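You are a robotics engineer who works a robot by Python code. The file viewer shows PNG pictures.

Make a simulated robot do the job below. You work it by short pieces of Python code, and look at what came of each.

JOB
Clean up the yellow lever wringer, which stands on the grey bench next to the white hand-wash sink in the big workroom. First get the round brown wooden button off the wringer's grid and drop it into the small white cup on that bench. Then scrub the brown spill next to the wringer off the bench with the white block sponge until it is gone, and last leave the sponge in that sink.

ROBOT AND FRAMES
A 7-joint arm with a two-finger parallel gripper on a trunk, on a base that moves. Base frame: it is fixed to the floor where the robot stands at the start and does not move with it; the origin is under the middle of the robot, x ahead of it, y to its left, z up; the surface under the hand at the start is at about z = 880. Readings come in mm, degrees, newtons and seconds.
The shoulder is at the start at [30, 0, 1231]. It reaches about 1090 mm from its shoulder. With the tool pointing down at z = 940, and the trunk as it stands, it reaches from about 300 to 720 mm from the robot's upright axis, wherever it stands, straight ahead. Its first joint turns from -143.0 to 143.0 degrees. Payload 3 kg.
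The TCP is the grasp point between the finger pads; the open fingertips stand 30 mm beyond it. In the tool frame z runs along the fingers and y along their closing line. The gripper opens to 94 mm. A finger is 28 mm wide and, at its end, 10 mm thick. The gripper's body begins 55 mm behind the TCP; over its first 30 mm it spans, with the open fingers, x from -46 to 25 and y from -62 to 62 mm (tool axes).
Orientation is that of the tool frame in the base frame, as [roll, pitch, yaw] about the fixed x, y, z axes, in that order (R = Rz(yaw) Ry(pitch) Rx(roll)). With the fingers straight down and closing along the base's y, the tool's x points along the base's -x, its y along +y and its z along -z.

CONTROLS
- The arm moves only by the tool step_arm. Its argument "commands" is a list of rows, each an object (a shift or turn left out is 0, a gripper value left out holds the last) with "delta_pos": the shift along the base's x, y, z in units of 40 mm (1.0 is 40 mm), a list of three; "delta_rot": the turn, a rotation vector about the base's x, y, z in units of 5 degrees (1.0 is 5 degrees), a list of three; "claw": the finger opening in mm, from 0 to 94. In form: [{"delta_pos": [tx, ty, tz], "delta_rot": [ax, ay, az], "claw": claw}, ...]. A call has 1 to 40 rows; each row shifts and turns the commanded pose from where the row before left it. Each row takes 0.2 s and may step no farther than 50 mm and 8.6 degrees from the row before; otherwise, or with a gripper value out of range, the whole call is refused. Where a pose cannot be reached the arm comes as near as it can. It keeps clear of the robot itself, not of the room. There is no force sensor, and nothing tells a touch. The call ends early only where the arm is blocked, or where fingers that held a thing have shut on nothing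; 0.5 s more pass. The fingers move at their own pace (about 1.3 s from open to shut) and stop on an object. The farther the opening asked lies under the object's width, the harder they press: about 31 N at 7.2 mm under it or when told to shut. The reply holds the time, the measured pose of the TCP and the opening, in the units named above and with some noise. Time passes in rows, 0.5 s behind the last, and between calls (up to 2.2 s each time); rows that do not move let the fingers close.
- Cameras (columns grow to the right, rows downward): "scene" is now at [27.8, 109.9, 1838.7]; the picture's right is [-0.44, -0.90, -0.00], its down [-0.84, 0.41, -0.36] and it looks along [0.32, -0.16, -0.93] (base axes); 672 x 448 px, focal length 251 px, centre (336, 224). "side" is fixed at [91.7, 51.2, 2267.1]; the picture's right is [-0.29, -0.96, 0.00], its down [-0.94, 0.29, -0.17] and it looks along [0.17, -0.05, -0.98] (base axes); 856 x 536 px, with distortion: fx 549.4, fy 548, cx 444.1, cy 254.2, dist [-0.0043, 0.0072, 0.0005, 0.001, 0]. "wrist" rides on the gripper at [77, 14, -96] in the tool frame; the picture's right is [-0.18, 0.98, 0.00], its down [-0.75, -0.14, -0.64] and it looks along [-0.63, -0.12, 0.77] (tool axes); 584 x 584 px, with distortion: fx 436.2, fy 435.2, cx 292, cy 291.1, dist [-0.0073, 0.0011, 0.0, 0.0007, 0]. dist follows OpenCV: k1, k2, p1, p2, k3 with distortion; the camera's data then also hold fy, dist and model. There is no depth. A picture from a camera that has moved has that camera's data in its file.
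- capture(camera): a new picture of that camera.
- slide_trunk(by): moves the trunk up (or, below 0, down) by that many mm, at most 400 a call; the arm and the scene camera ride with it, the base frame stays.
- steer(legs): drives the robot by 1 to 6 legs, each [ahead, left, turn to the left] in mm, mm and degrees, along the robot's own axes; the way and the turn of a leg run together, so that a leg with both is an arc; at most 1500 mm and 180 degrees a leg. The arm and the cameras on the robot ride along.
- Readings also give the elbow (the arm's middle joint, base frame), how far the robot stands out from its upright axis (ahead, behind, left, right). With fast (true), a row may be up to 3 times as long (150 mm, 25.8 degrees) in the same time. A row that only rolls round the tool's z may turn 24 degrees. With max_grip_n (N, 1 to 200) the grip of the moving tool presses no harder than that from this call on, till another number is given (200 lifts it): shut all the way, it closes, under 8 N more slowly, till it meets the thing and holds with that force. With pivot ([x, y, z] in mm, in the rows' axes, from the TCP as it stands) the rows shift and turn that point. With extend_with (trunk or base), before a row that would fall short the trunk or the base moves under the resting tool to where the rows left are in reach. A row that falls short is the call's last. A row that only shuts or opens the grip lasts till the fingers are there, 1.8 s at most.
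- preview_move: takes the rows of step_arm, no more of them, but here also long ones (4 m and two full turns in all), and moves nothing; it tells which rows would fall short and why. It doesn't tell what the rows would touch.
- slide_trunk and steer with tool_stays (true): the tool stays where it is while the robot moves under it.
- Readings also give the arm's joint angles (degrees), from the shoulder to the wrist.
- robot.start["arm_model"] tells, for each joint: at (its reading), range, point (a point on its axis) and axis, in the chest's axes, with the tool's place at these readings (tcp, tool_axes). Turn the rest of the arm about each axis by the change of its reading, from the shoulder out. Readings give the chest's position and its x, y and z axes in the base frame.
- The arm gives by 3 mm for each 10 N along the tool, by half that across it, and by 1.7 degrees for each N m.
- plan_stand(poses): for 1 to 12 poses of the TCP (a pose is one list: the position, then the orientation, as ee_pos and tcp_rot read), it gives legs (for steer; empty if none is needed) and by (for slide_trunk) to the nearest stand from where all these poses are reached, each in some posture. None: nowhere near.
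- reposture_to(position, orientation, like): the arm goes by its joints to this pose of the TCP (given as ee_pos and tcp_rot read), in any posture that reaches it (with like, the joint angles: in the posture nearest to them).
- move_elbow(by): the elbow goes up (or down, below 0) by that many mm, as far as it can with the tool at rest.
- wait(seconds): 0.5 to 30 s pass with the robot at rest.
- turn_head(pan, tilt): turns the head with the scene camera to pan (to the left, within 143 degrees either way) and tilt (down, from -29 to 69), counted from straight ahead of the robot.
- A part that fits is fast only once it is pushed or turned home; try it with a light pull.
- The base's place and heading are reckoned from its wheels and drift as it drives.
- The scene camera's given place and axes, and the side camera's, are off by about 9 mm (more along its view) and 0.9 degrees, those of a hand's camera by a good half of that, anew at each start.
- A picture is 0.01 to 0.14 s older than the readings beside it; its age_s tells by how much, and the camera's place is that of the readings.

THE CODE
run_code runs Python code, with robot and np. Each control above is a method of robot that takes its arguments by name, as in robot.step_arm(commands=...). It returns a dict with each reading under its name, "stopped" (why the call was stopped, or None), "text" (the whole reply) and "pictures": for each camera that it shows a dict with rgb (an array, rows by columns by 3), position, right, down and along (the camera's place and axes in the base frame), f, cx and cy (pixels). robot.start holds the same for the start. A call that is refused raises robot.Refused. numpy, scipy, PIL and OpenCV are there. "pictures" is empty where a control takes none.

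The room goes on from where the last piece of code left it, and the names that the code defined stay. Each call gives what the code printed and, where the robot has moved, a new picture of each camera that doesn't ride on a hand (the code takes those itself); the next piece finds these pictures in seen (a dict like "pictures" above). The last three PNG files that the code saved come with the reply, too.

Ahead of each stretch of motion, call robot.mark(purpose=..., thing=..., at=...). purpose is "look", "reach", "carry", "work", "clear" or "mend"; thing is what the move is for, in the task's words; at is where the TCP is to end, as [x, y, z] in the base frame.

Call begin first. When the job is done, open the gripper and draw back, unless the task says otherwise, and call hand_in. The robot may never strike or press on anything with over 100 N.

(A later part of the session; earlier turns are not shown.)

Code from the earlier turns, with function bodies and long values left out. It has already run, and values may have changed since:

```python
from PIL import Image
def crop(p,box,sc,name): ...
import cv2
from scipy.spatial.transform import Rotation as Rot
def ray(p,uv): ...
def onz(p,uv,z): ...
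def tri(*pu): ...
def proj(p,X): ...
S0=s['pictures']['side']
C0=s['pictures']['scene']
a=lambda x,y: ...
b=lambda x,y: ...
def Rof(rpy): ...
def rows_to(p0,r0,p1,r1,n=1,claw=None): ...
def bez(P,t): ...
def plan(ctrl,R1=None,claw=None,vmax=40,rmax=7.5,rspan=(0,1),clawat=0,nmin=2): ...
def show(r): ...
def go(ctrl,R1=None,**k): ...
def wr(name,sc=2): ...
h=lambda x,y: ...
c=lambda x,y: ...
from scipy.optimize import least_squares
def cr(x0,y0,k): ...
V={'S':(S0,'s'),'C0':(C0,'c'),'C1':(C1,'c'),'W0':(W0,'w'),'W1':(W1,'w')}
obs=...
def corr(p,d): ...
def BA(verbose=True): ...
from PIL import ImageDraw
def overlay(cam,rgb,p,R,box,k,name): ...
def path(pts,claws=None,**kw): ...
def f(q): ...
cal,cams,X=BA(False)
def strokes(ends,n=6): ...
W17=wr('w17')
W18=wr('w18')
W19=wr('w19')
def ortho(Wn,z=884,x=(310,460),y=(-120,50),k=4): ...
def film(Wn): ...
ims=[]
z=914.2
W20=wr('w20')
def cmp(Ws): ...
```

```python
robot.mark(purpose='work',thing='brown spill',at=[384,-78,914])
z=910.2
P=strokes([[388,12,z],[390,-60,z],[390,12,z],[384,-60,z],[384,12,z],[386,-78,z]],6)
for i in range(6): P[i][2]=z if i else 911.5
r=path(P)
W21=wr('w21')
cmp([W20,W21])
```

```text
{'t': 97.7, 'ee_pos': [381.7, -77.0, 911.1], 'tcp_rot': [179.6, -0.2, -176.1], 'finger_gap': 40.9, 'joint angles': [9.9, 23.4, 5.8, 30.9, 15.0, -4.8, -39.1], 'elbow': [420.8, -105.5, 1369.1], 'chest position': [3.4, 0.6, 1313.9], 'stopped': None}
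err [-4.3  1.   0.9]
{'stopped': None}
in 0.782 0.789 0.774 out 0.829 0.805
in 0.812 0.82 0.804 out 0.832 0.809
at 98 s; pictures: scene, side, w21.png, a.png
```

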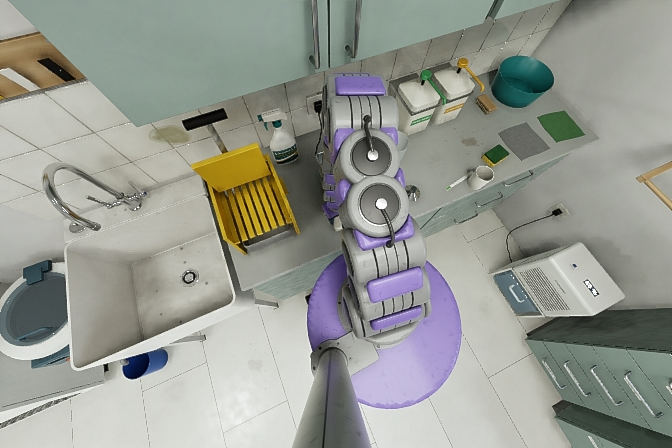

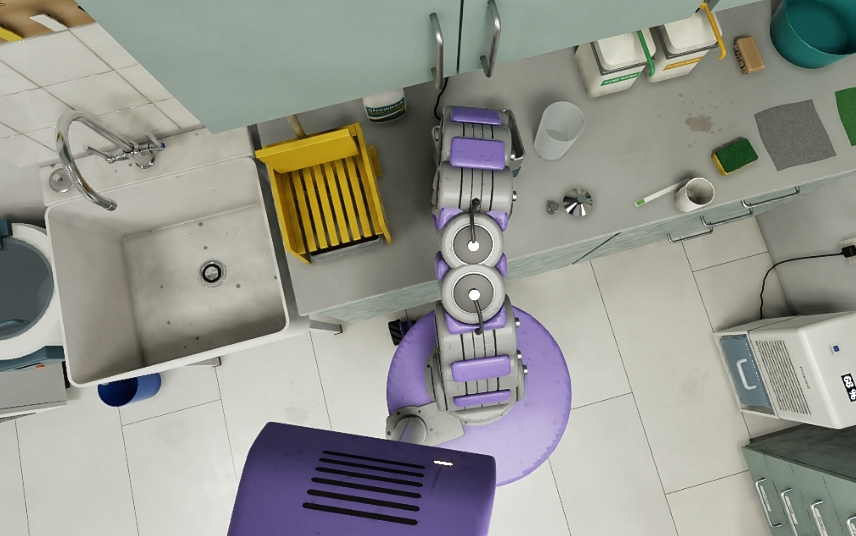

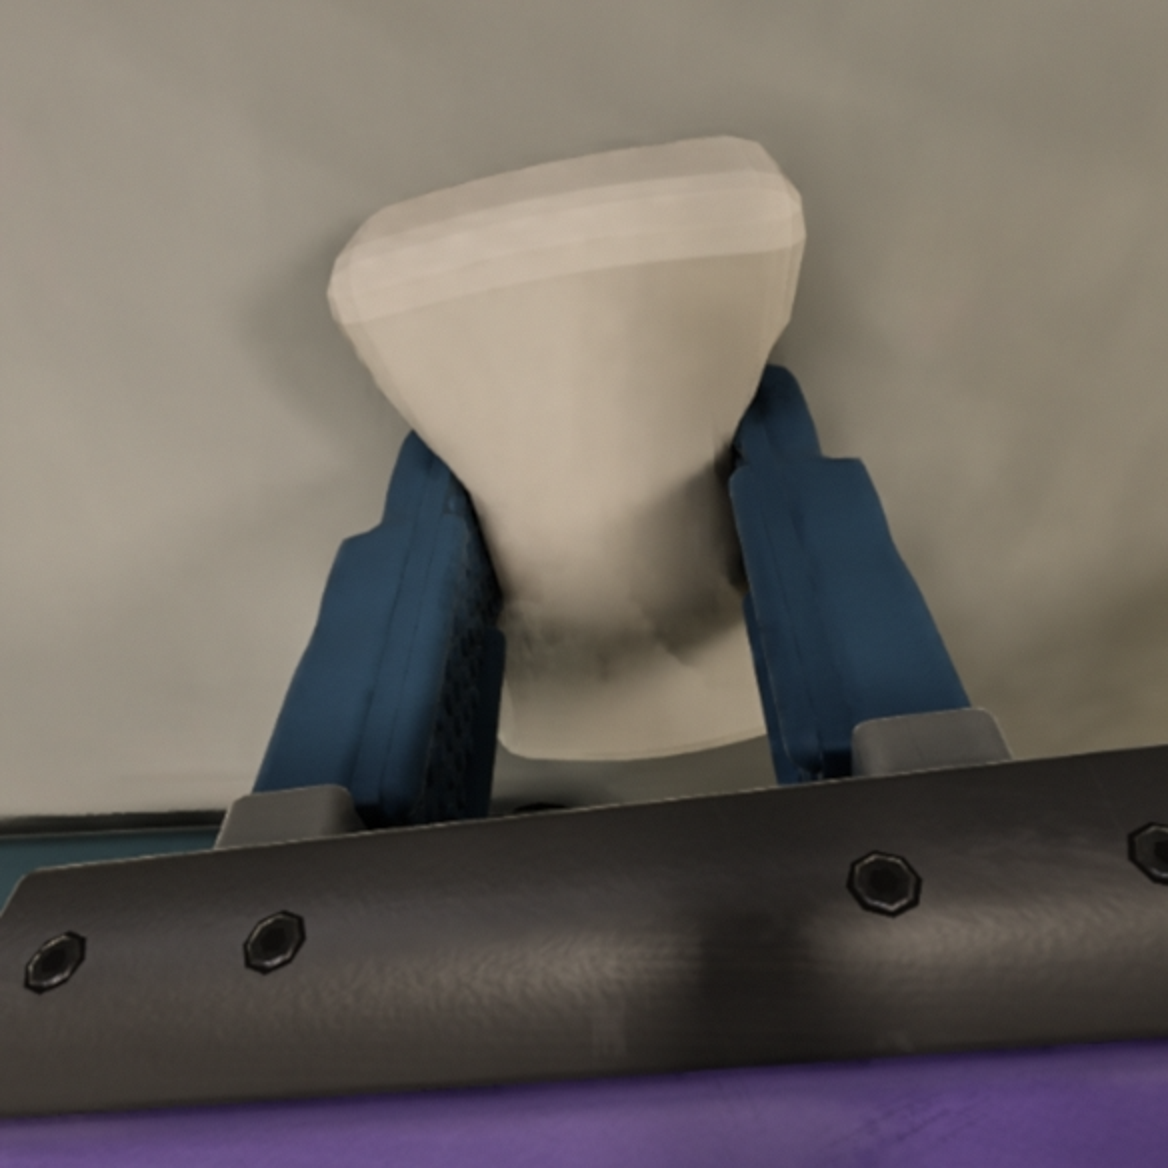

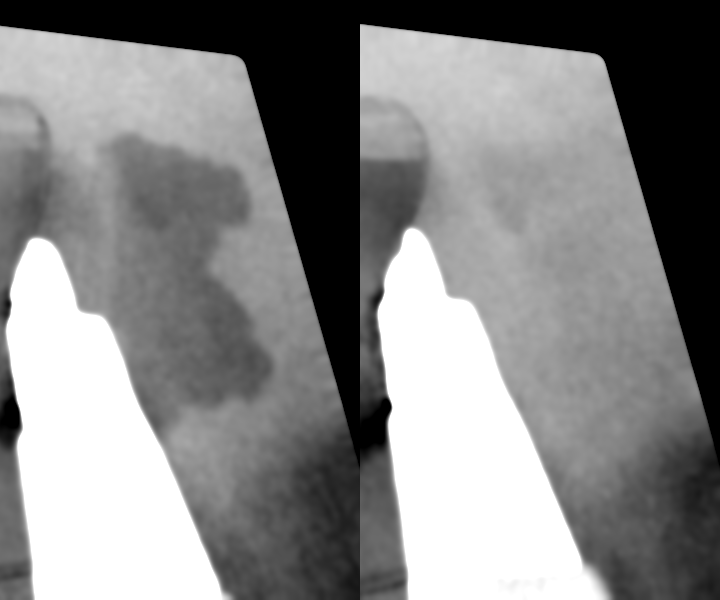

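```python
robot.mark(purpose='work',thing='brown spill',at=[368,12,912])
z=910.2
r=path(strokes([[400,10,z],[400,-82,z],[368,10,z],[368,-82,z],[370,12,z]],6))
W22=wr('w22')
q=film(W22);Image.fromarray(np.clip((q-.75)/.15*255,0,255).astype(np.uint8)).save('a.png')
```

```text
{'t': 104.2, 'ee_pos': [366.9, 13.4, 912.2], 'tcp_rot': [-179.6, -0.3, -176.1], 'finger_gap': 40.9, 'joint angles': [-6.6, 23.9, 10.8, 31.8, 19.7, -7.1, -36.3], 'elbow': [426.8, -22.9, 1364.3], 'chest position': [2.6, 0.1, 1324.9], 'stopped': None}
err [-3.1  1.4  2. ]
{'stopped': None}
at 104 s; pictures: scene, side, w22.png, a.png
```

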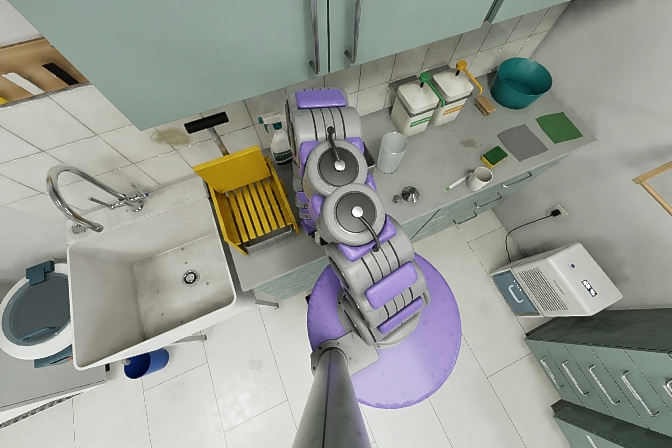

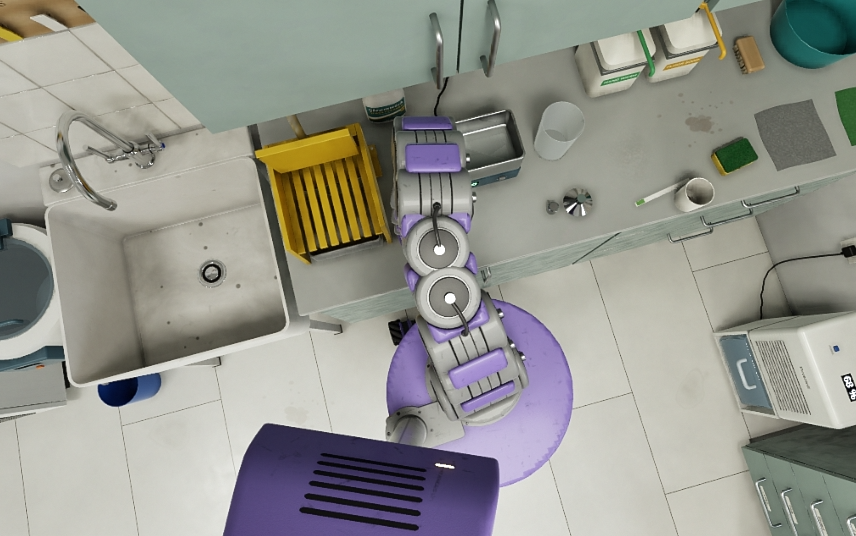

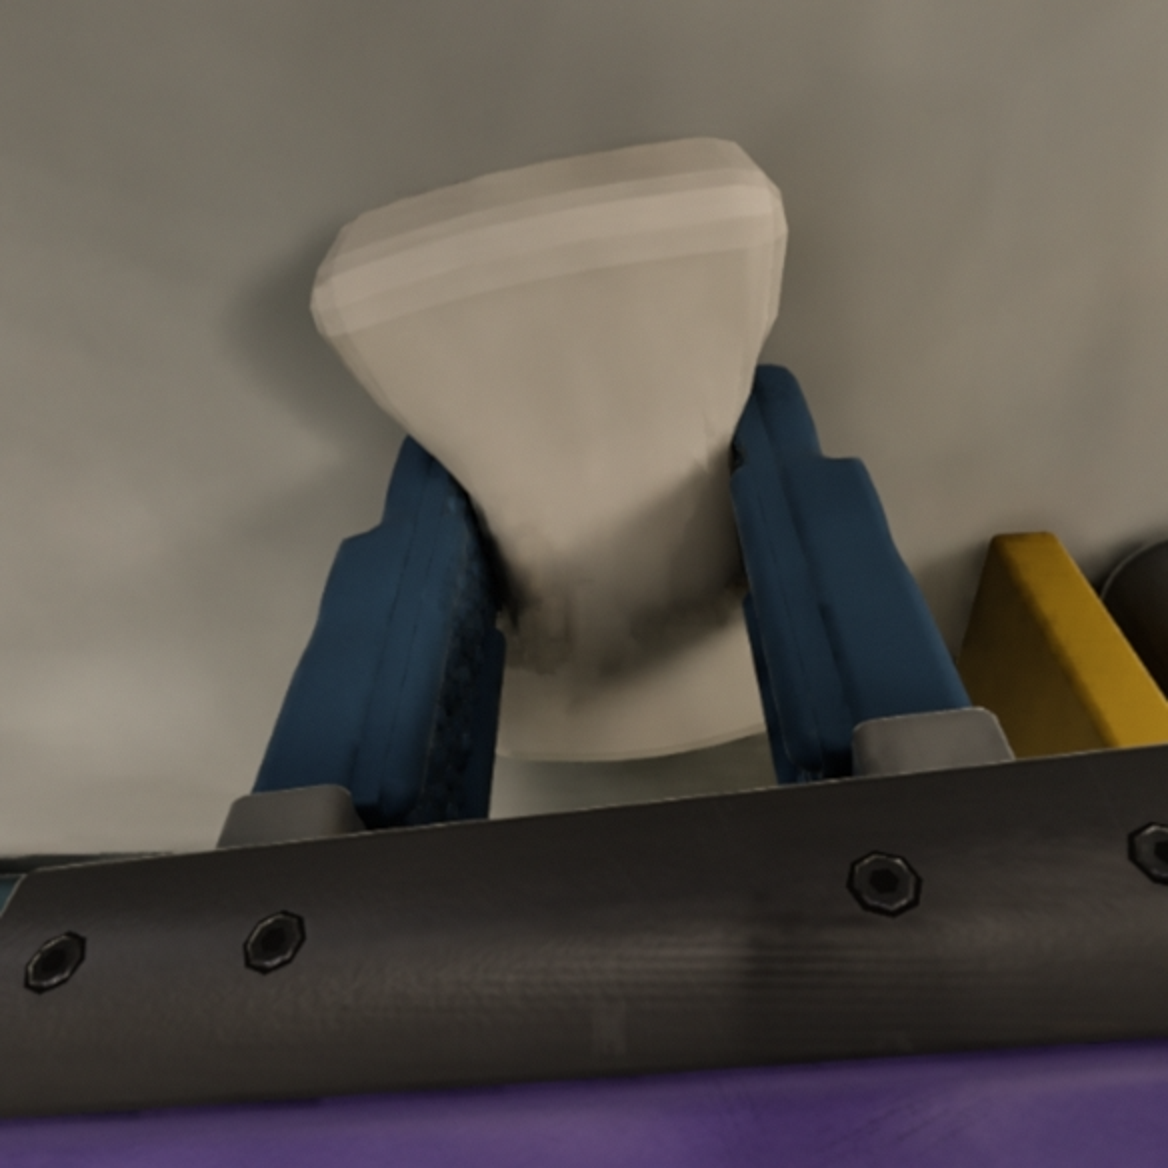

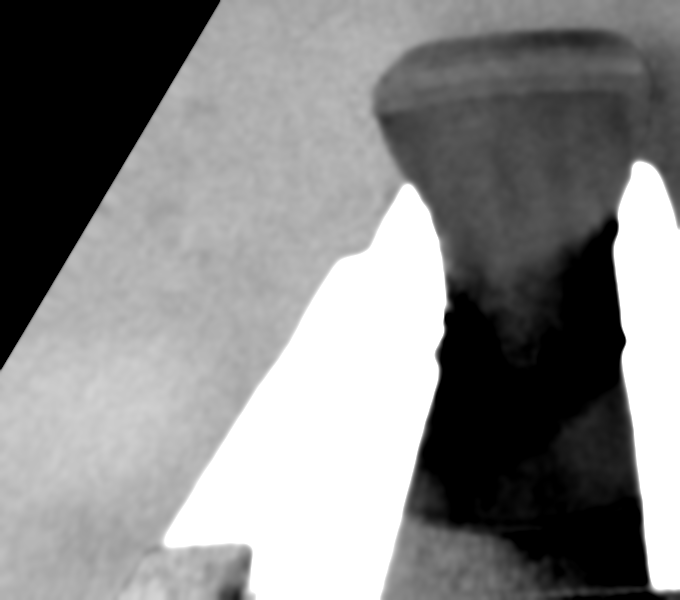

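```python
crop(C0,(40,160,260,380),5,'a.png');crop(S0,(30,140,310,400),4,'b.png')
for z in (560,600):
    print(z,[onz(cams['S'],u,z).round()[:2].tolist() for u in [(212,273),(124,238),(258,204),(144,366)]])
for z in (880,920):
    print(z,[onz(cams['S'],u,z).round()[:2].tolist() for u in [(73,386),(289,329),(254,155),(45,206)]],[onz(cams['C0'],u,z).round()[:2].tolist() for u in [(72,371),(236,303),(206,192),(65,243)]])
```

```text
560 [[533.0, 651.0], [725.0, 888.0], [706.0, 460.0], [318.0, 911.0]]
600 [[523.0, 636.0], [710.0, 869.0], [692.0, 451.0], [313.0, 891.0]]
880 [[280.0, 922.0], [256.0, 387.0], [723.0, 360.0], [749.0, 906.0]] [[279.0, 925.0], [248.0, 384.0], [728.0, 358.0], [747.0, 903.0]]
920 [[275.0, 897.0], [252.0, 377.0], [705.0, 351.0], [730.0, 881.0]] [[269.0, 889.0], [239.0, 372.0], [698.0, 347.0], [717.0, 869.0]]
at 104 s; pictures: a.png, b.png
```

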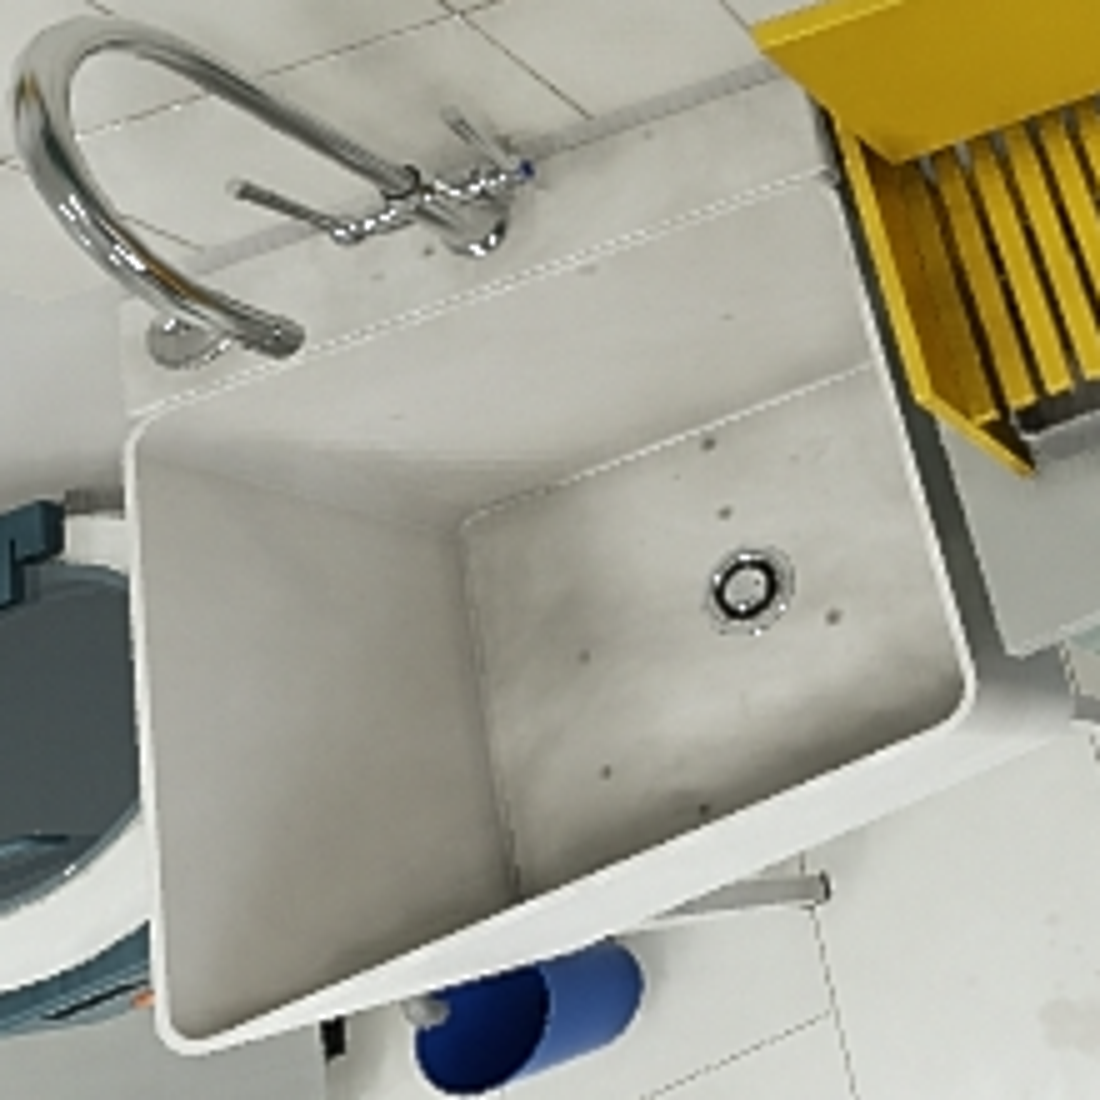

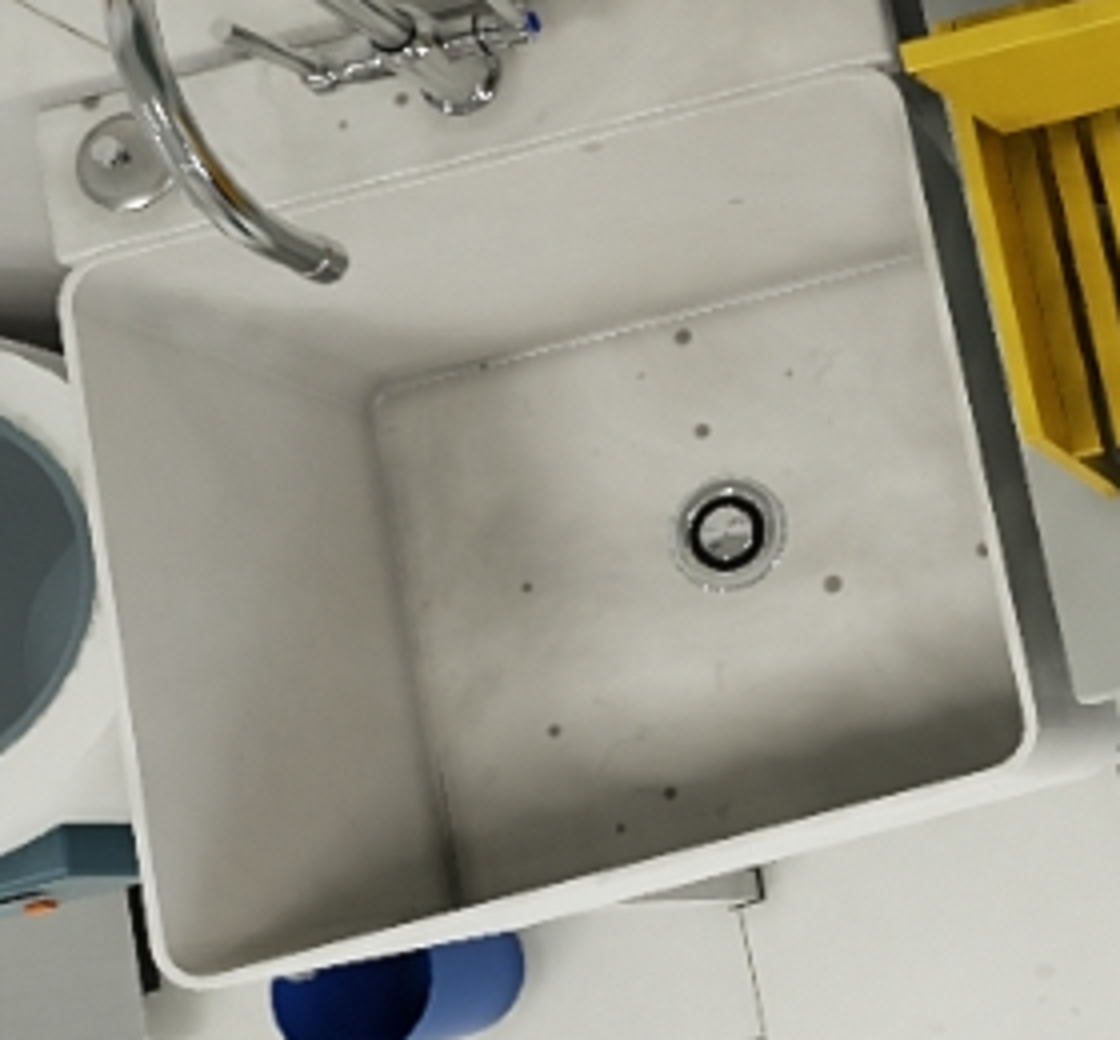

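```python
ctrl=[[355,5,1090],[305,20,1200],[320,300,1200],[405,530,1150],[410,525,920]];R1=Rof([180,0,222])
rows,Q,_=plan(ctrl,R1,vmax=38,rspan=(.2,.95))
print(Q.round().tolist())
cl=[np.linalg.norm([max(390-q[0]-62,0),max(75-q[1]-55,q[1]-55-305,0),max(q[2]-45-1080,0)]) for q in Q];print(np.round(cl))
pv=robot.preview_move(commands=rows)['text'];print(pv)
if 'every row' in pv and min(cl[4:])>12:
    robot.mark(purpose='carry',thing='white block sponge',at=[410,525,920])
    r=go(ctrl,R1,vmax=38,rspan=(.2,.95));print(r['text'])
    W23=wr('w23')
```

```text
[[370.0, 12.0, 910.0], [369.0, 12.0, 919.0], [367.0, 11.0, 939.0], [363.0, 12.0, 972.0], [357.0, 15.0, 1009.0], [351.0, 23.0, 1044.0], [345.0, 38.0, 1077.0], [340.0, 61.0, 1105.0], [336.0, 90.0, 1127.0], [335.0, 124.0, 1142.0], [336.0, 159.0, 1152.0], [338.0, 195.0, 1157.0], [342.0, 232.0, 1158.0], [346.0, 268.0, 1156.0], [352.0, 304.0, 1151.0], [358.0, 340.0, 1143.0], [365.0, 374.0, 1131.0], [372.0, 407.0, 1116.0], [380.0, 437.0, 1098.0], [388.0, 465.0, 1075.0], [395.0, 489.0, 1048.0], [401.0, 507.0, 1016.0], [406.0, 519.0, 982.0], [409.0, 524.0, 949.0], [410.0, 525.0, 929.0], [410.0, 525.0, 920.0]]
[  8.   8.   9.   8.   5.   0.   0.   0.   2.  17.  27.  32.  33.  31.
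  26.  18.  15.  47.  77. 105. 129. 147. 159. 164. 165. 165.]
would fall short: row 6, 7 (row 6: joint 4 at its end (1 is at the shoulder); short by 13.0 mm and 0.0 degrees; another posture of the arm reaches the last pose; with extend_with the robot looks for a place from which the rows are in reach)
at 107 s; pictures: scene, side
```

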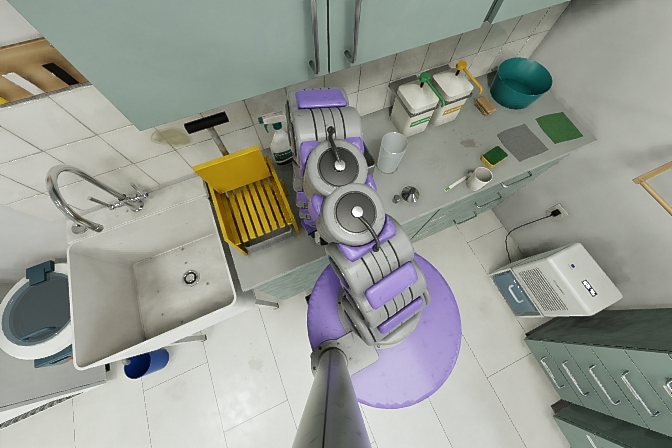

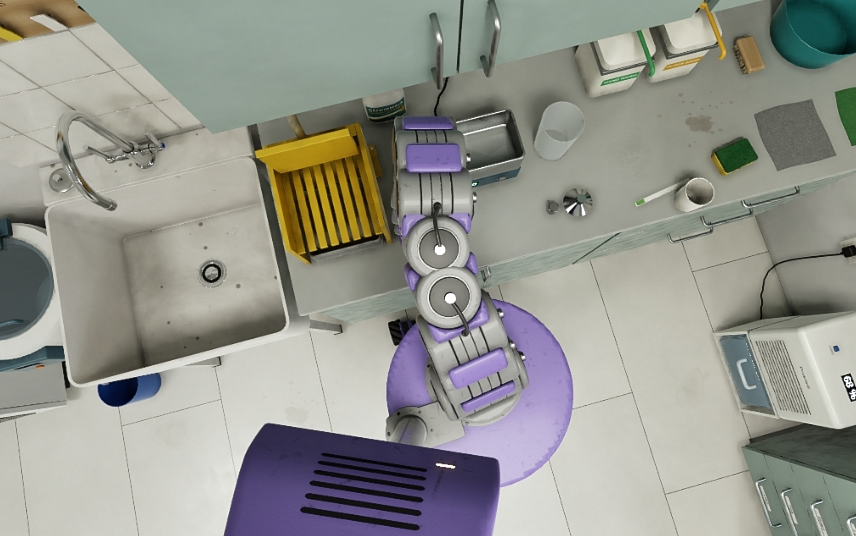

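```python
ctrl=[[385,-5,1100],[405,-30,1200],[380,60,1200],[330,330,1190],[405,530,1150],[410,525,920]]
rows,Q,_=plan(ctrl,R1,vmax=38,rspan=(.25,.95))
print(Q.round().tolist())
cl=[np.linalg.norm([max(390-q[0]-62,0),max(75-q[1]-45,q[1]-55-305,0),max(q[2]-45-1080,0)]) for q in Q];print(np.round(cl))
pv=robot.preview_move(commands=rows)['text'];print(pv)
if 'every row' in pv and min(cl)>9:
    robot.mark(purpose='carry',thing='white block sponge',at=[410,525,920])
    r=go(ctrl,R1,vmax=38,rspan=(.25,.95));print(r['text'])
    W23=wr('w23')
```

```text
[[370.0, 12.0, 910.0], [371.0, 11.0, 919.0], [372.0, 9.0, 940.0], [375.0, 6.0, 973.0], [379.0, 3.0, 1011.0], [382.0, 2.0, 1048.0], [385.0, 5.0, 1085.0], [386.0, 17.0, 1120.0], [385.0, 42.0, 1148.0], [382.0, 76.0, 1164.0], [379.0, 112.0, 1172.0], [377.0, 149.0, 1175.0], [375.0, 187.0, 1174.0], [374.0, 224.0, 1171.0], [374.0, 261.0, 1166.0], [375.0, 298.0, 1159.0], [376.0, 334.0, 1149.0], [379.0, 369.0, 1136.0], [382.0, 403.0, 1121.0], [386.0, 435.0, 1102.0], [391.0, 464.0, 1078.0], [397.0, 489.0, 1051.0], [402.0, 507.0, 1018.0], [406.0, 519.0, 983.0], [409.0, 524.0, 950.0], [410.0, 525.0, 929.0], [410.0, 525.0, 920.0]]
[ 18.  19.  21.  24.  27.  28.  25.  13.  23.  39.  47.  50.  49.  46.
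  41.  34.  24.  15.  43.  75. 104. 129. 147. 159. 164. 165. 165.]
every row is in reach
{'t': 115.2, 'ee_pos': [405.7, 526.3, 920.6], 'tcp_rot': [-179.7, -0.3, -138.1], 'finger_gap': 40.9, 'joint angles': [-29.6, 32.8, -16.9, 6.4, -5.9, 19.1, 24.3], 'elbow': [333.2, 363.6, 1310.6], 'chest position': [2.3, 4.9, 1318.2], 'stopped': None}
n 26 err [-4.3  1.3  0.6]
t: 115.2
ee_pos: [405.7, 526.3, 920.6]
tcp_rot: [-179.7, -0.3, -138.1]
finger_gap: 40.9
joint angles: [-29.6, 32.8, -16.9, 6.4, -5.9, 19.1, 24.3]
elbow: [333.2, 363.6, 1310.6]
joints allow a turn about the tool's z of: [170.0, -200.0]
trunk travel left (down, up): [-323.0, 67.0]
robot x, y, heading: [0.9, -2.0, -0.4]
stands out: [467.0, 265.0, 592.0, 235.0]
chest position: [2.3, 4.9, 1318.2]
chest axes: [[1.0, 0.0001, -0.0022], [-0.0001, 1.0, -0.004], [0.0022, 0.004, 1.0]]
head pan, tilt: [-26.0, 68.8]
{'stopped': None}
at 115 s; pictures: scene, side, w23.png
```

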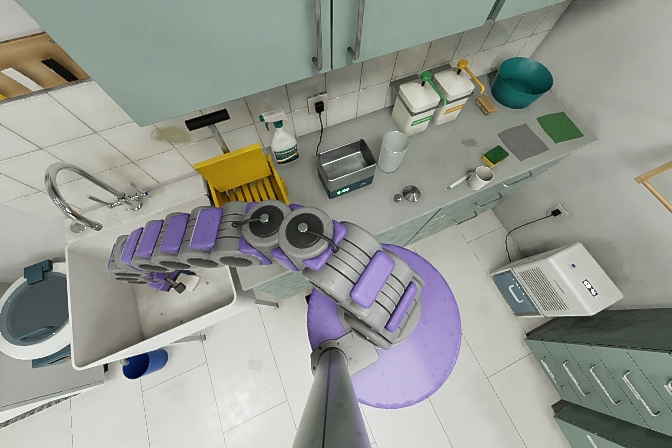

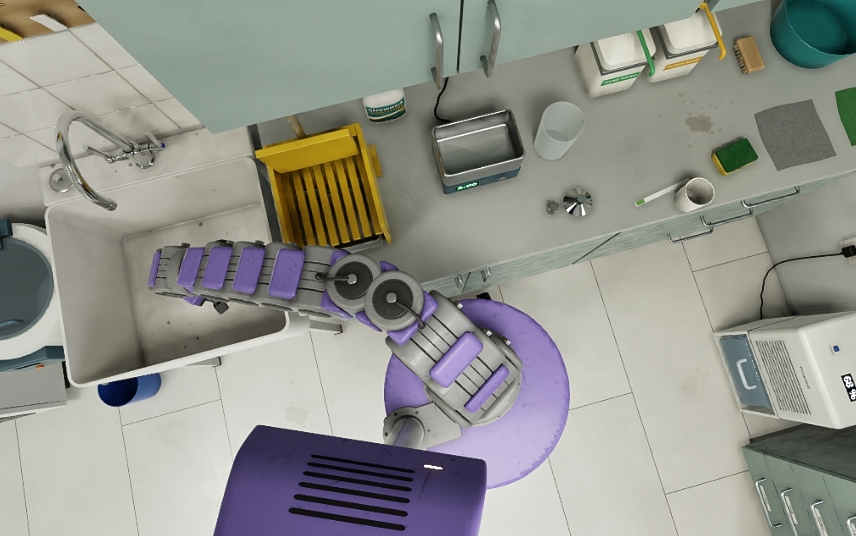

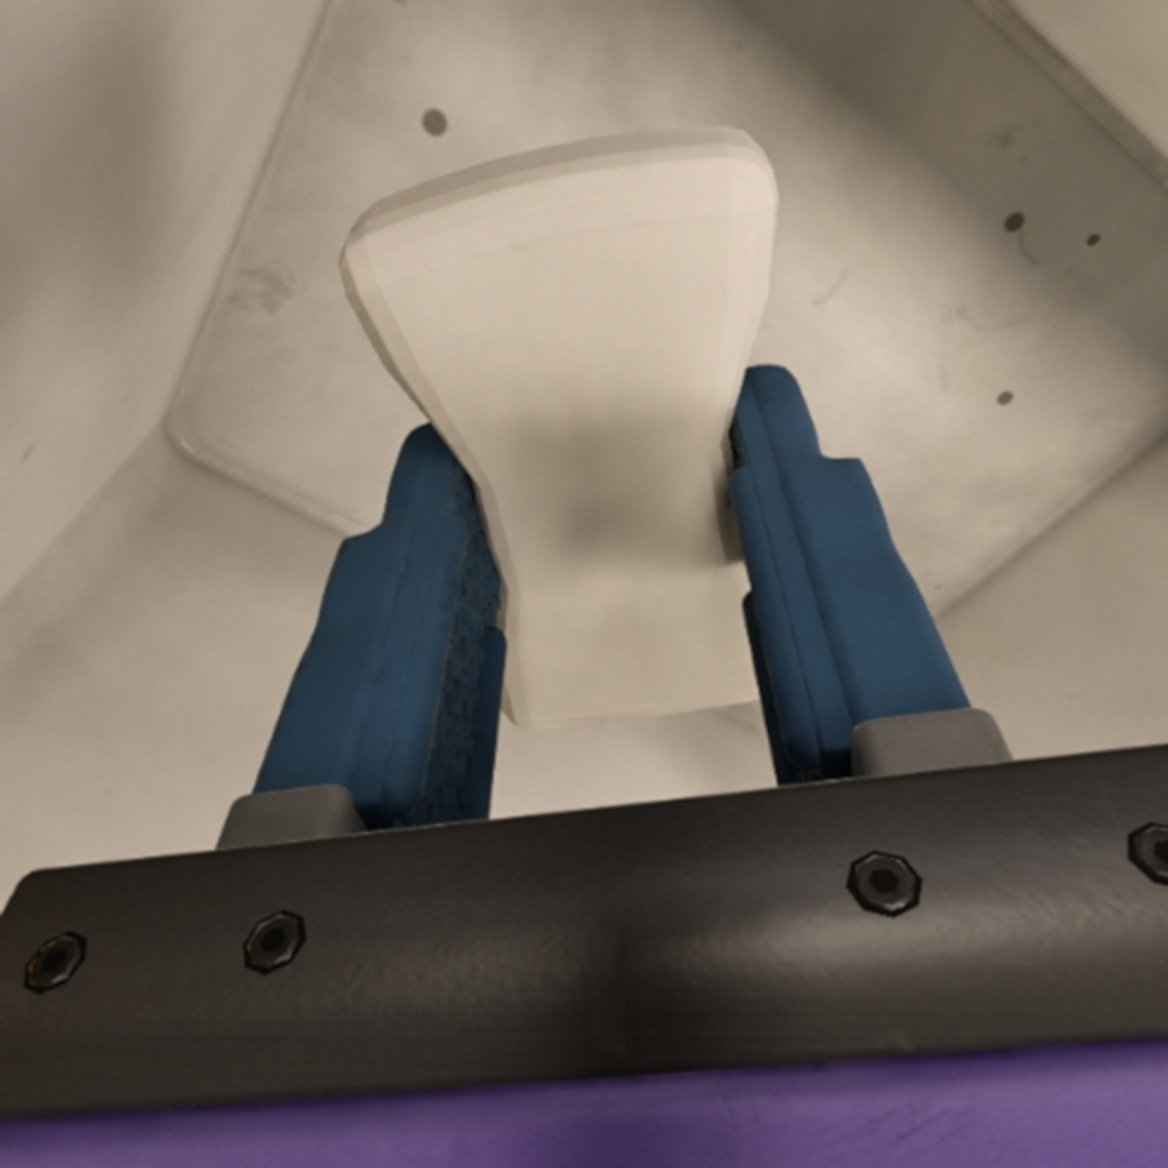

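```python
acc=np.mean([robot.capture(camera='side')['pictures']['side']['rgb'].astype(float) for i in range(10)],0)
pa=acc[195:270,395:480];q=cv2.GaussianBlur(pa[...,2]/pa[...,0],(0,0),.8);q=np.clip((q-np.median(q))/.08*255+128,0,255)
Image.fromarray(np.hstack([S0['rgb'][195:270,395:480],pa,np.repeat(q[...,None],3,2)]).astype(np.uint8)).resize((255*5,75*5),Image.BICUBIC).save('a.png')
J=cr(30,140,4);K=cr(40,160,5)
V['W23']=(W23,'w')
obs['fl1']={'S':J(670,793),'C0':K(703,808),'W23':h(1014,222)}
obs['fl2']={'S':J(554,731),'C0':K(606,772),'W23':h(1005,398)}
obs['fl3']={'S':J(620,828),'W23':h(1093,240)}
obs['fl4']={'S':J(983,550),'W23':h(434,122)}
cal,cams,X=BA(False);print({k:X[k].round(1) for k in ('fl1','fl2','fl3','fl4','drain','wallL','footL')})
zf=np.mean([X[k][2] for k in ('fl1','fl2','fl3','fl4')])
print('floor edges',[onz(cams['W23'],h(*u),zf).round().tolist() for u in [(335,10),(185,420),(985,10),(1160,180)]])
# chain model of the arm, fitted to the readings so far
data=[([37.4,12.6,7.2,18.9,-12.4,22.1,-41.4],[420.4,-395.9,1287.1],[275.7,-266.4,1650.2],[2.4,-2.8,1316]),
([-7.4,10.7,-20,28.3,54.5,14,77.2],[454,141.3,1167],[320.4,171,1586],[1.2,2.2,1315.7]),
([-7.6,15,-14.6,28.9,54,8.4,69.9],[457.1,116.1,1080.4],[376.1,146.3,1525.5],[1.7,1.9,1315.7]),
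([-15.1,15.8,-6.8,31.2,54,3.7,63.8],[418.4,124.1,1053.9],[375.8,143.5,1513.3],[2.4,1.8,1316.1]),
([82.1,28.5,-8.7,5.1,1.2,24.6,26.8],[272.8,-657.7,1067.9],[184.1,-465.5,1407.8],[2,-4.8,1315]),
([74.1,34.1,-2.7,-.7,-1.4,26.8,23.3],[273.9,-677.8,994],[196.1,-474.2,1314.3],[1.9,-5.1,1314.8]),
([32.3,18.5,.3,32,10.4,-1.1,-51.2],[352.4,-206,998.4],[360.2,-211.8,1459.7],[1.9,-1.4,1314]),
([7.2,23,5.7,31.3,17.1,-5,-38.1],[383.5,-60.4,919.5],[425,-86.5,1374.1],[2.1,-.2,1313.9]),
([-6.6,23.9,10.8,31.8,19.7,-7.1,-36.3],[366.9,13.4,912.2],[426.8,-22.9,1364.3],[2.6,.1,1324.9]),
([-29.6,32.8,-16.9,6.4,-5.9,19.1,24.3],[405.7,526.3,920.6],[333.2,363.6,1310.6],[2.3,4.9,1318.2])]
def chain(q,L,ch):
    R=Rot.from_euler('z',-q[0],degrees=True);p=np.array(ch)+[27.7,2.4,L[0]];P=[p];Rs=[R]
    seq=[('y',q[1],L[1])]*2+[('y',q[1],L[2]),('x',q[2],L[3]),('x',q[2],L[4])]+[('y',q[3],L[5])]*3+[('y',q[3],L[6]/2),('z',q[4],L[6]/2)]+[('y',q[5],L[7])]*2+[('y',q[5],L[8])]
    for ax,a_,l in seq:
        R=R*Rot.from_euler(ax,a_,degrees=True);p=p+R.apply([0,0,l]);P.append(p);Rs.append(R)
    return np.array(P),Rs
def g(L): return np.concatenate([np.r_[chain(q,L,ch)[0][-1]-e,chain(q,L,ch)[0][8]-el] for q,e,el,ch in data]+[(L-L0)/30])
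L0=np.array([-20,75,75,70,70,65,120,60,195.]);sol=least_squares(g,L0);LL=sol.x;print(LL.round(),np.abs(sol.fun).max())
P,Rs=chain(data[-1][0],LL,data[-1][3]);print(P.round())
im=Image.fromarray(acc.astype(np.uint8)).crop((130,200,530,440)).resize((1200,720),Image.BICUBIC);d=ImageDraw.Draw(im)
for u in (proj(cams['S'],P)-[130,200]+.5)*3: d.ellipse([u[0]-3,u[1]-3,u[0]+3,u[1]+3],fill='red')
im.save('b.png')
```

```text
{'fl1': array([352.7, 739.8, 558.2]), 'fl2': array([425.1, 815.1, 555.2]), 'fl3': array([338.1, 782.8, 556. ]), 'fl4': array([464.4, 468.2, 549.6]), 'drain': array([534.7, 652. , 554.6]), 'wallL': array([ 400.3,  299.6, 1074. ]), 'footL': array([399.6, 295.6, 882.9])}
floor edges [[444.0, 411.0, 555.0], [688.0, 408.0, 555.0], [296.0, 659.0, 555.0], [301.0, 788.0, 555.0]]
[  5.  65. 110.   3.  96.  68. 120.  78. 186.] 6.009067942296326
[[  30.    7. 1323.]
 [  60.   25. 1378.]
 [ 112.   54. 1405.]
 [ 206.  107. 1389.]
 [ 208.  110. 1388.]
 [ 250.  195. 1376.]
 [ 279.  255. 1361.]
 [ 307.  313. 1338.]
 [ 332.  369. 1307.]
 [ 353.  415. 1275.]
 [ 373.  462. 1243.]
 [ 393.  506. 1182.]
 [ 404.  529. 1109.]
 [ 405.  529.  922.]]
at 118 s; pictures: a.png, b.png
```

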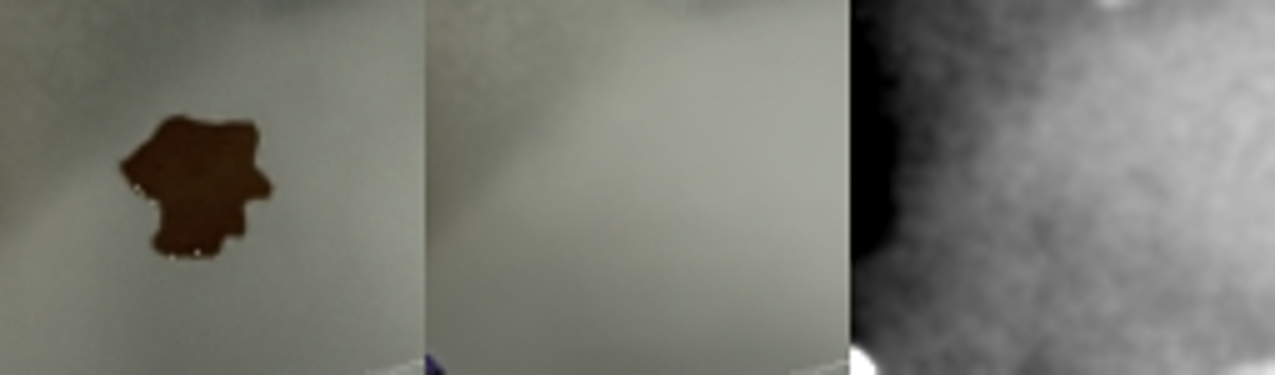

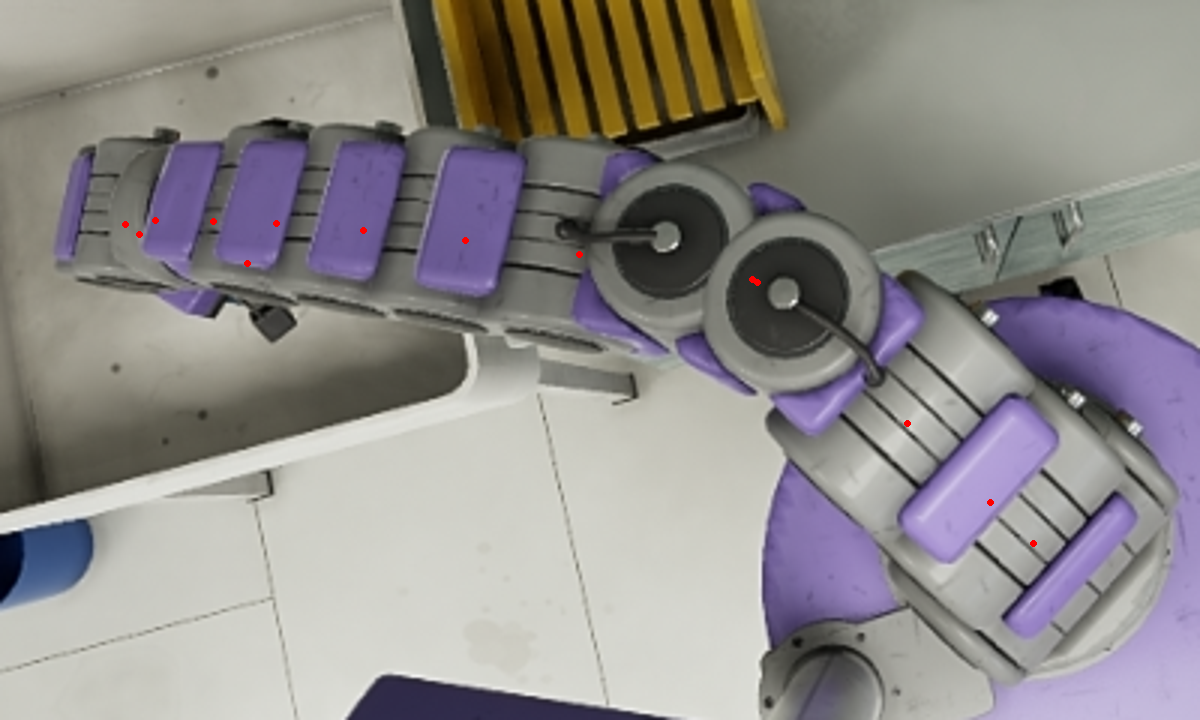

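```python
Sx=cams['S'];Cx=corr(seen['scene'],cal['c'])
es=[(384.5,395),(569,395),(540,324),(500,301),(520,478),(555,443)]
ec=[(462,327),(384,409),(307.5,320),(440,272),(440,383),(400,246)]
sol=least_squares(lambda q:[np.linalg.norm(onz(cc,u,q[2])[:2]-q[:2])-q[3] for cc,us in ((Sx,es),(Cx,ec)) for u in us],[0,0,1200,180]);print('disc',sol.x.round(),sol.fun.round(1))
print('handles',[onz(Sx,u,z).round().tolist() for u in [(460,285),(488,279)] for z in (700,830)])
T=np.vstack([np.linspace(P[i],P[i+1],12) for i in range(len(P)-1)])-[0,0,323]
def dbox(lo,hi): return np.linalg.norm(np.maximum(np.maximum(np.array(lo)-T,T-np.array(hi)),0),axis=1).min().round()
print('wringer',dbox([397,75,880],[650,302,1080]),'bench+right rim',dbox([258,-900,0],[800,392,885]),'front rim',dbox([250,380,0],[280,920,885]))
```

```text
disc [   6.    4. 1238.  166.] [ 0.4 -0.8  1.1  1.7  0.1 -2.   2.4  3.1 -1.9  0.4 -2.5 -2. ]
handles [[253.0, -64.0, 700.0], [239.0, -54.0, 830.0], [245.0, -145.0, 700.0], [232.0, -129.0, 830.0]]
wringer 87.0 bench+right rim 69.0 front rim 98.0
at 118 s; pictures: none, as the robot has not moved
```

```python
robot.mark(purpose='carry',thing='white block sponge',at=[406,526,598])
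r=robot.slide_trunk(by=-322);print(r['text'])
W24=wr('w24')
```

```text
t: 122.4
ee_pos: [406.2, 526.3, 598.3]
tcp_rot: [-179.7, -0.3, -138.2]
finger_gap: 40.9
joint angles: [-29.5, 32.8, -16.9, 6.4, -5.7, 19.2, 24.3]
elbow: [331.5, 364.4, 983.8]
trunk travel left (down, up): [-1.0, 389.0]
robot x, y, heading: [0.9, -2.0, -0.4]
stands out: [467.0, 265.0, 591.0, 235.0]
chest position: [2.9, 4.3, 993.1]
chest axes: [[1.0, 0.0, -0.0023], [0.0, 1.0, -0.004], [0.0023, 0.004, 1.0]]
head pan, tilt: [-26.0, 68.8]
{'stopped': None}
at 123 s; pictures: scene, side, w24.png
```

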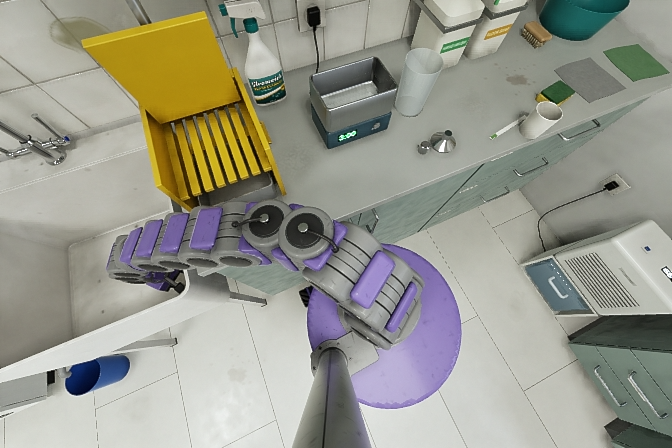

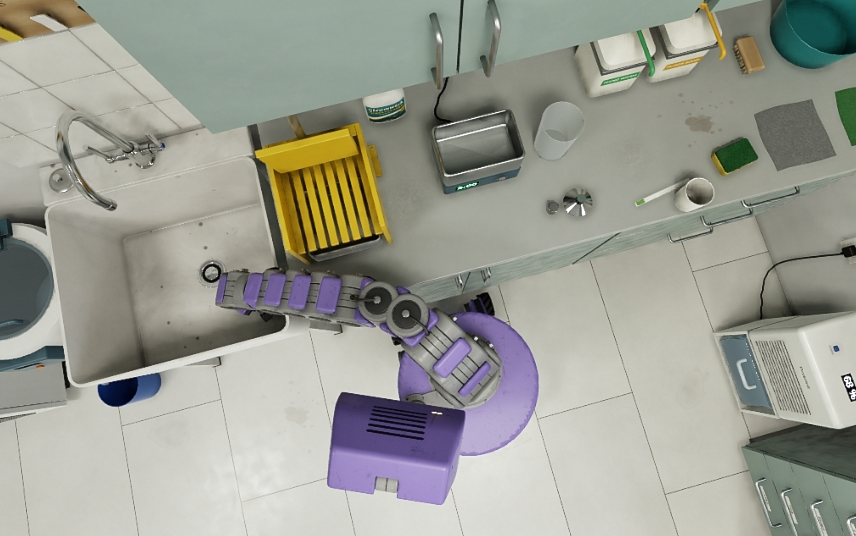

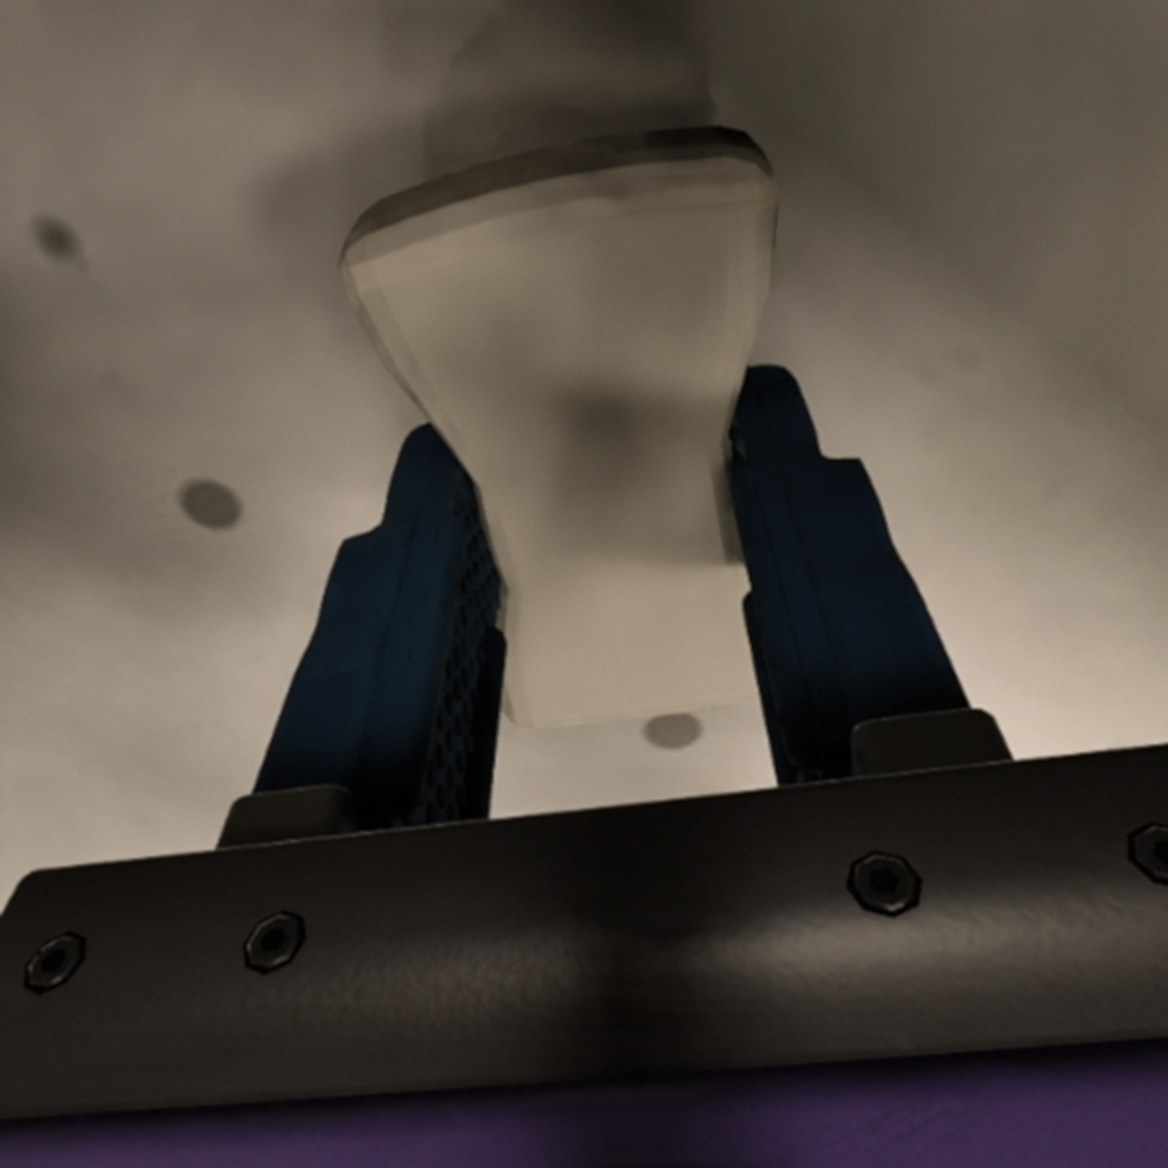

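```python
c24=corr(W24,cal['w'])
print(tri((cams['W23'],h(434,122)),(c24,h(210,503))),tri((cams['S'],J(833,584)),(c24,h(672,731))))
rr=[robot.capture(camera='scene')['pictures']['scene'] for i in range(10)]
acs=np.mean([p['rgb'].astype(float) for p in rr],0);cc=corr(rr[0],cal['c'])
uv=proj(cc,[[406,6,883],[424,-27,883],[408,-68,883],[371,-65,883],[347,-27,883],[359,1,883]]);print(uv.round().tolist())
pa=acs[145:215,280:365];q=cv2.GaussianBlur(pa[...,2]/pa[...,0],(0,0),.8);q=np.clip((q-np.median(q))/.08*255+128,0,255)
Image.fromarray(np.hstack([pa,np.repeat(q[...,None],3,2)]).astype(np.uint8)).resize((170*7,70*7),Image.BICUBIC).save('a.png')
```

```text
(array([464.8, 468.3, 548.6]), [0.2, 0.2]) (array([472.8, 586.3, 550.3]), [0.4, 0.4])
[[308.0, 179.0], [317.0, 169.0], [332.0, 168.0], [337.0, 179.0], [328.0, 191.0], [317.0, 192.0]]
at 125 s; pictures: a.png
```

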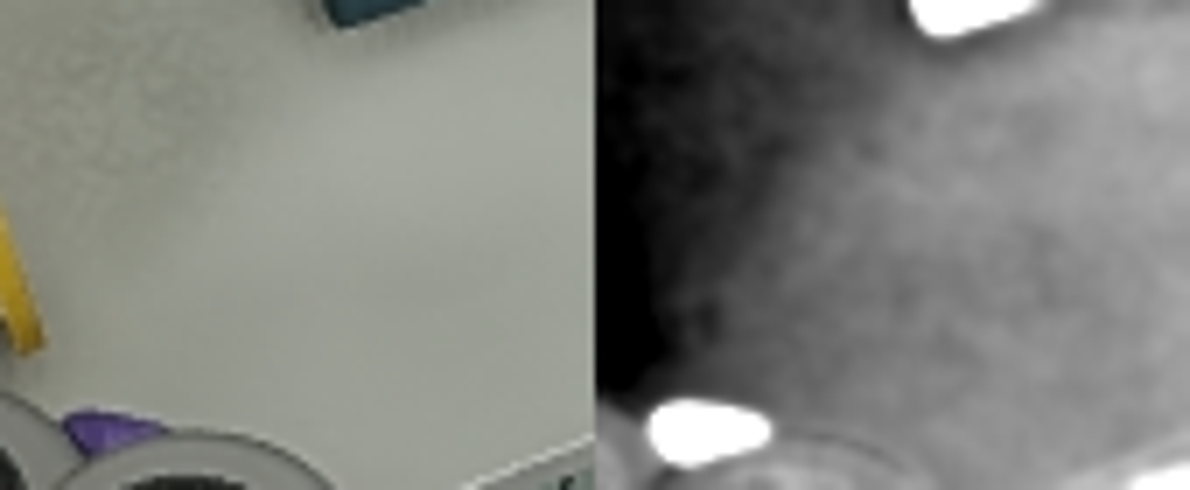

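```python
robot.mark(purpose='carry',thing='white block sponge',at=[406,528,589])
rows=[{'delta_pos':[0,1/40,-4.5/40]},{'delta_pos':[0,1/40,-4.5/40]}]
pv=robot.preview_move(commands=rows)['text'];print(pv)
if 'every row' in pv:
    r=robot.step_arm(commands=rows);show(r)
    robot.mark(purpose='clear',thing='white block sponge',at=[406,528,950])
    r=robot.step_arm(commands=[{'claw':82}]);show(r)
    if r['finger_gap']>75 and not r['stopped']:
        r=robot.slide_trunk(by=360);print(r['text'])
    W25=wr('w25')
    Sf=robot.capture(camera='side')['pictures']['side']
    Image.fromarray(np.vstack([S0['rgb'][60:300,230:800],Sf['rgb'][60:300,230:800]])).resize((1140,960),Image.BICUBIC).save('a.png')
```

```text
every row is in reach
{'t': 126.4, 'ee_pos': [406.4, 528.0, 590.1], 'tcp_rot': [-179.7, -0.3, -138.2], 'finger_gap': 40.9, 'joint angles': [-32.1, 33.0, -15.2, 6.4, -5.6, 18.9, 23.5], 'elbow': [332.1, 371.4, 976.8], 'chest position': [2.9, 4.3, 992.7], 'stopped': None}
{'t': 127.4, 'ee_pos': [405.1, 527.8, 589.3], 'tcp_rot': [-179.8, -0.2, -138.2], 'finger_gap': 81.5, 'joint angles': [-32.1, 33.0, -15.2, 6.4, -5.6, 18.9, 23.5], 'elbow': [332.2, 369.8, 977.7], 'chest position': [2.8, 4.3, 992.8], 'stopped': None}
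t: 132.3
ee_pos: [404.9, 527.3, 948.6]
tcp_rot: [-179.8, -0.2, -138.2]
finger_gap: 81.5
joint angles: [-31.8, 32.8, -15.5, 6.7, -5.4, 18.7, 23.7]
elbow: [333.7, 369.1, 1338.7]
trunk travel left (down, up): [-361.0, 29.0]
robot x, y, heading: [0.9, -2.0, -0.4]
stands out: [466.0, 265.0, 594.0, 235.0]
chest position: [3.1, 5.4, 1350.9]
chest axes: [[1.0, 0.0, -0.0022], [0.0, 1.0, -0.004], [0.0022, 0.004, 1.0]]
head pan, tilt: [-26.0, 68.8]
{'stopped': None}
at 133 s; pictures: scene, side, w25.png, a.png
```

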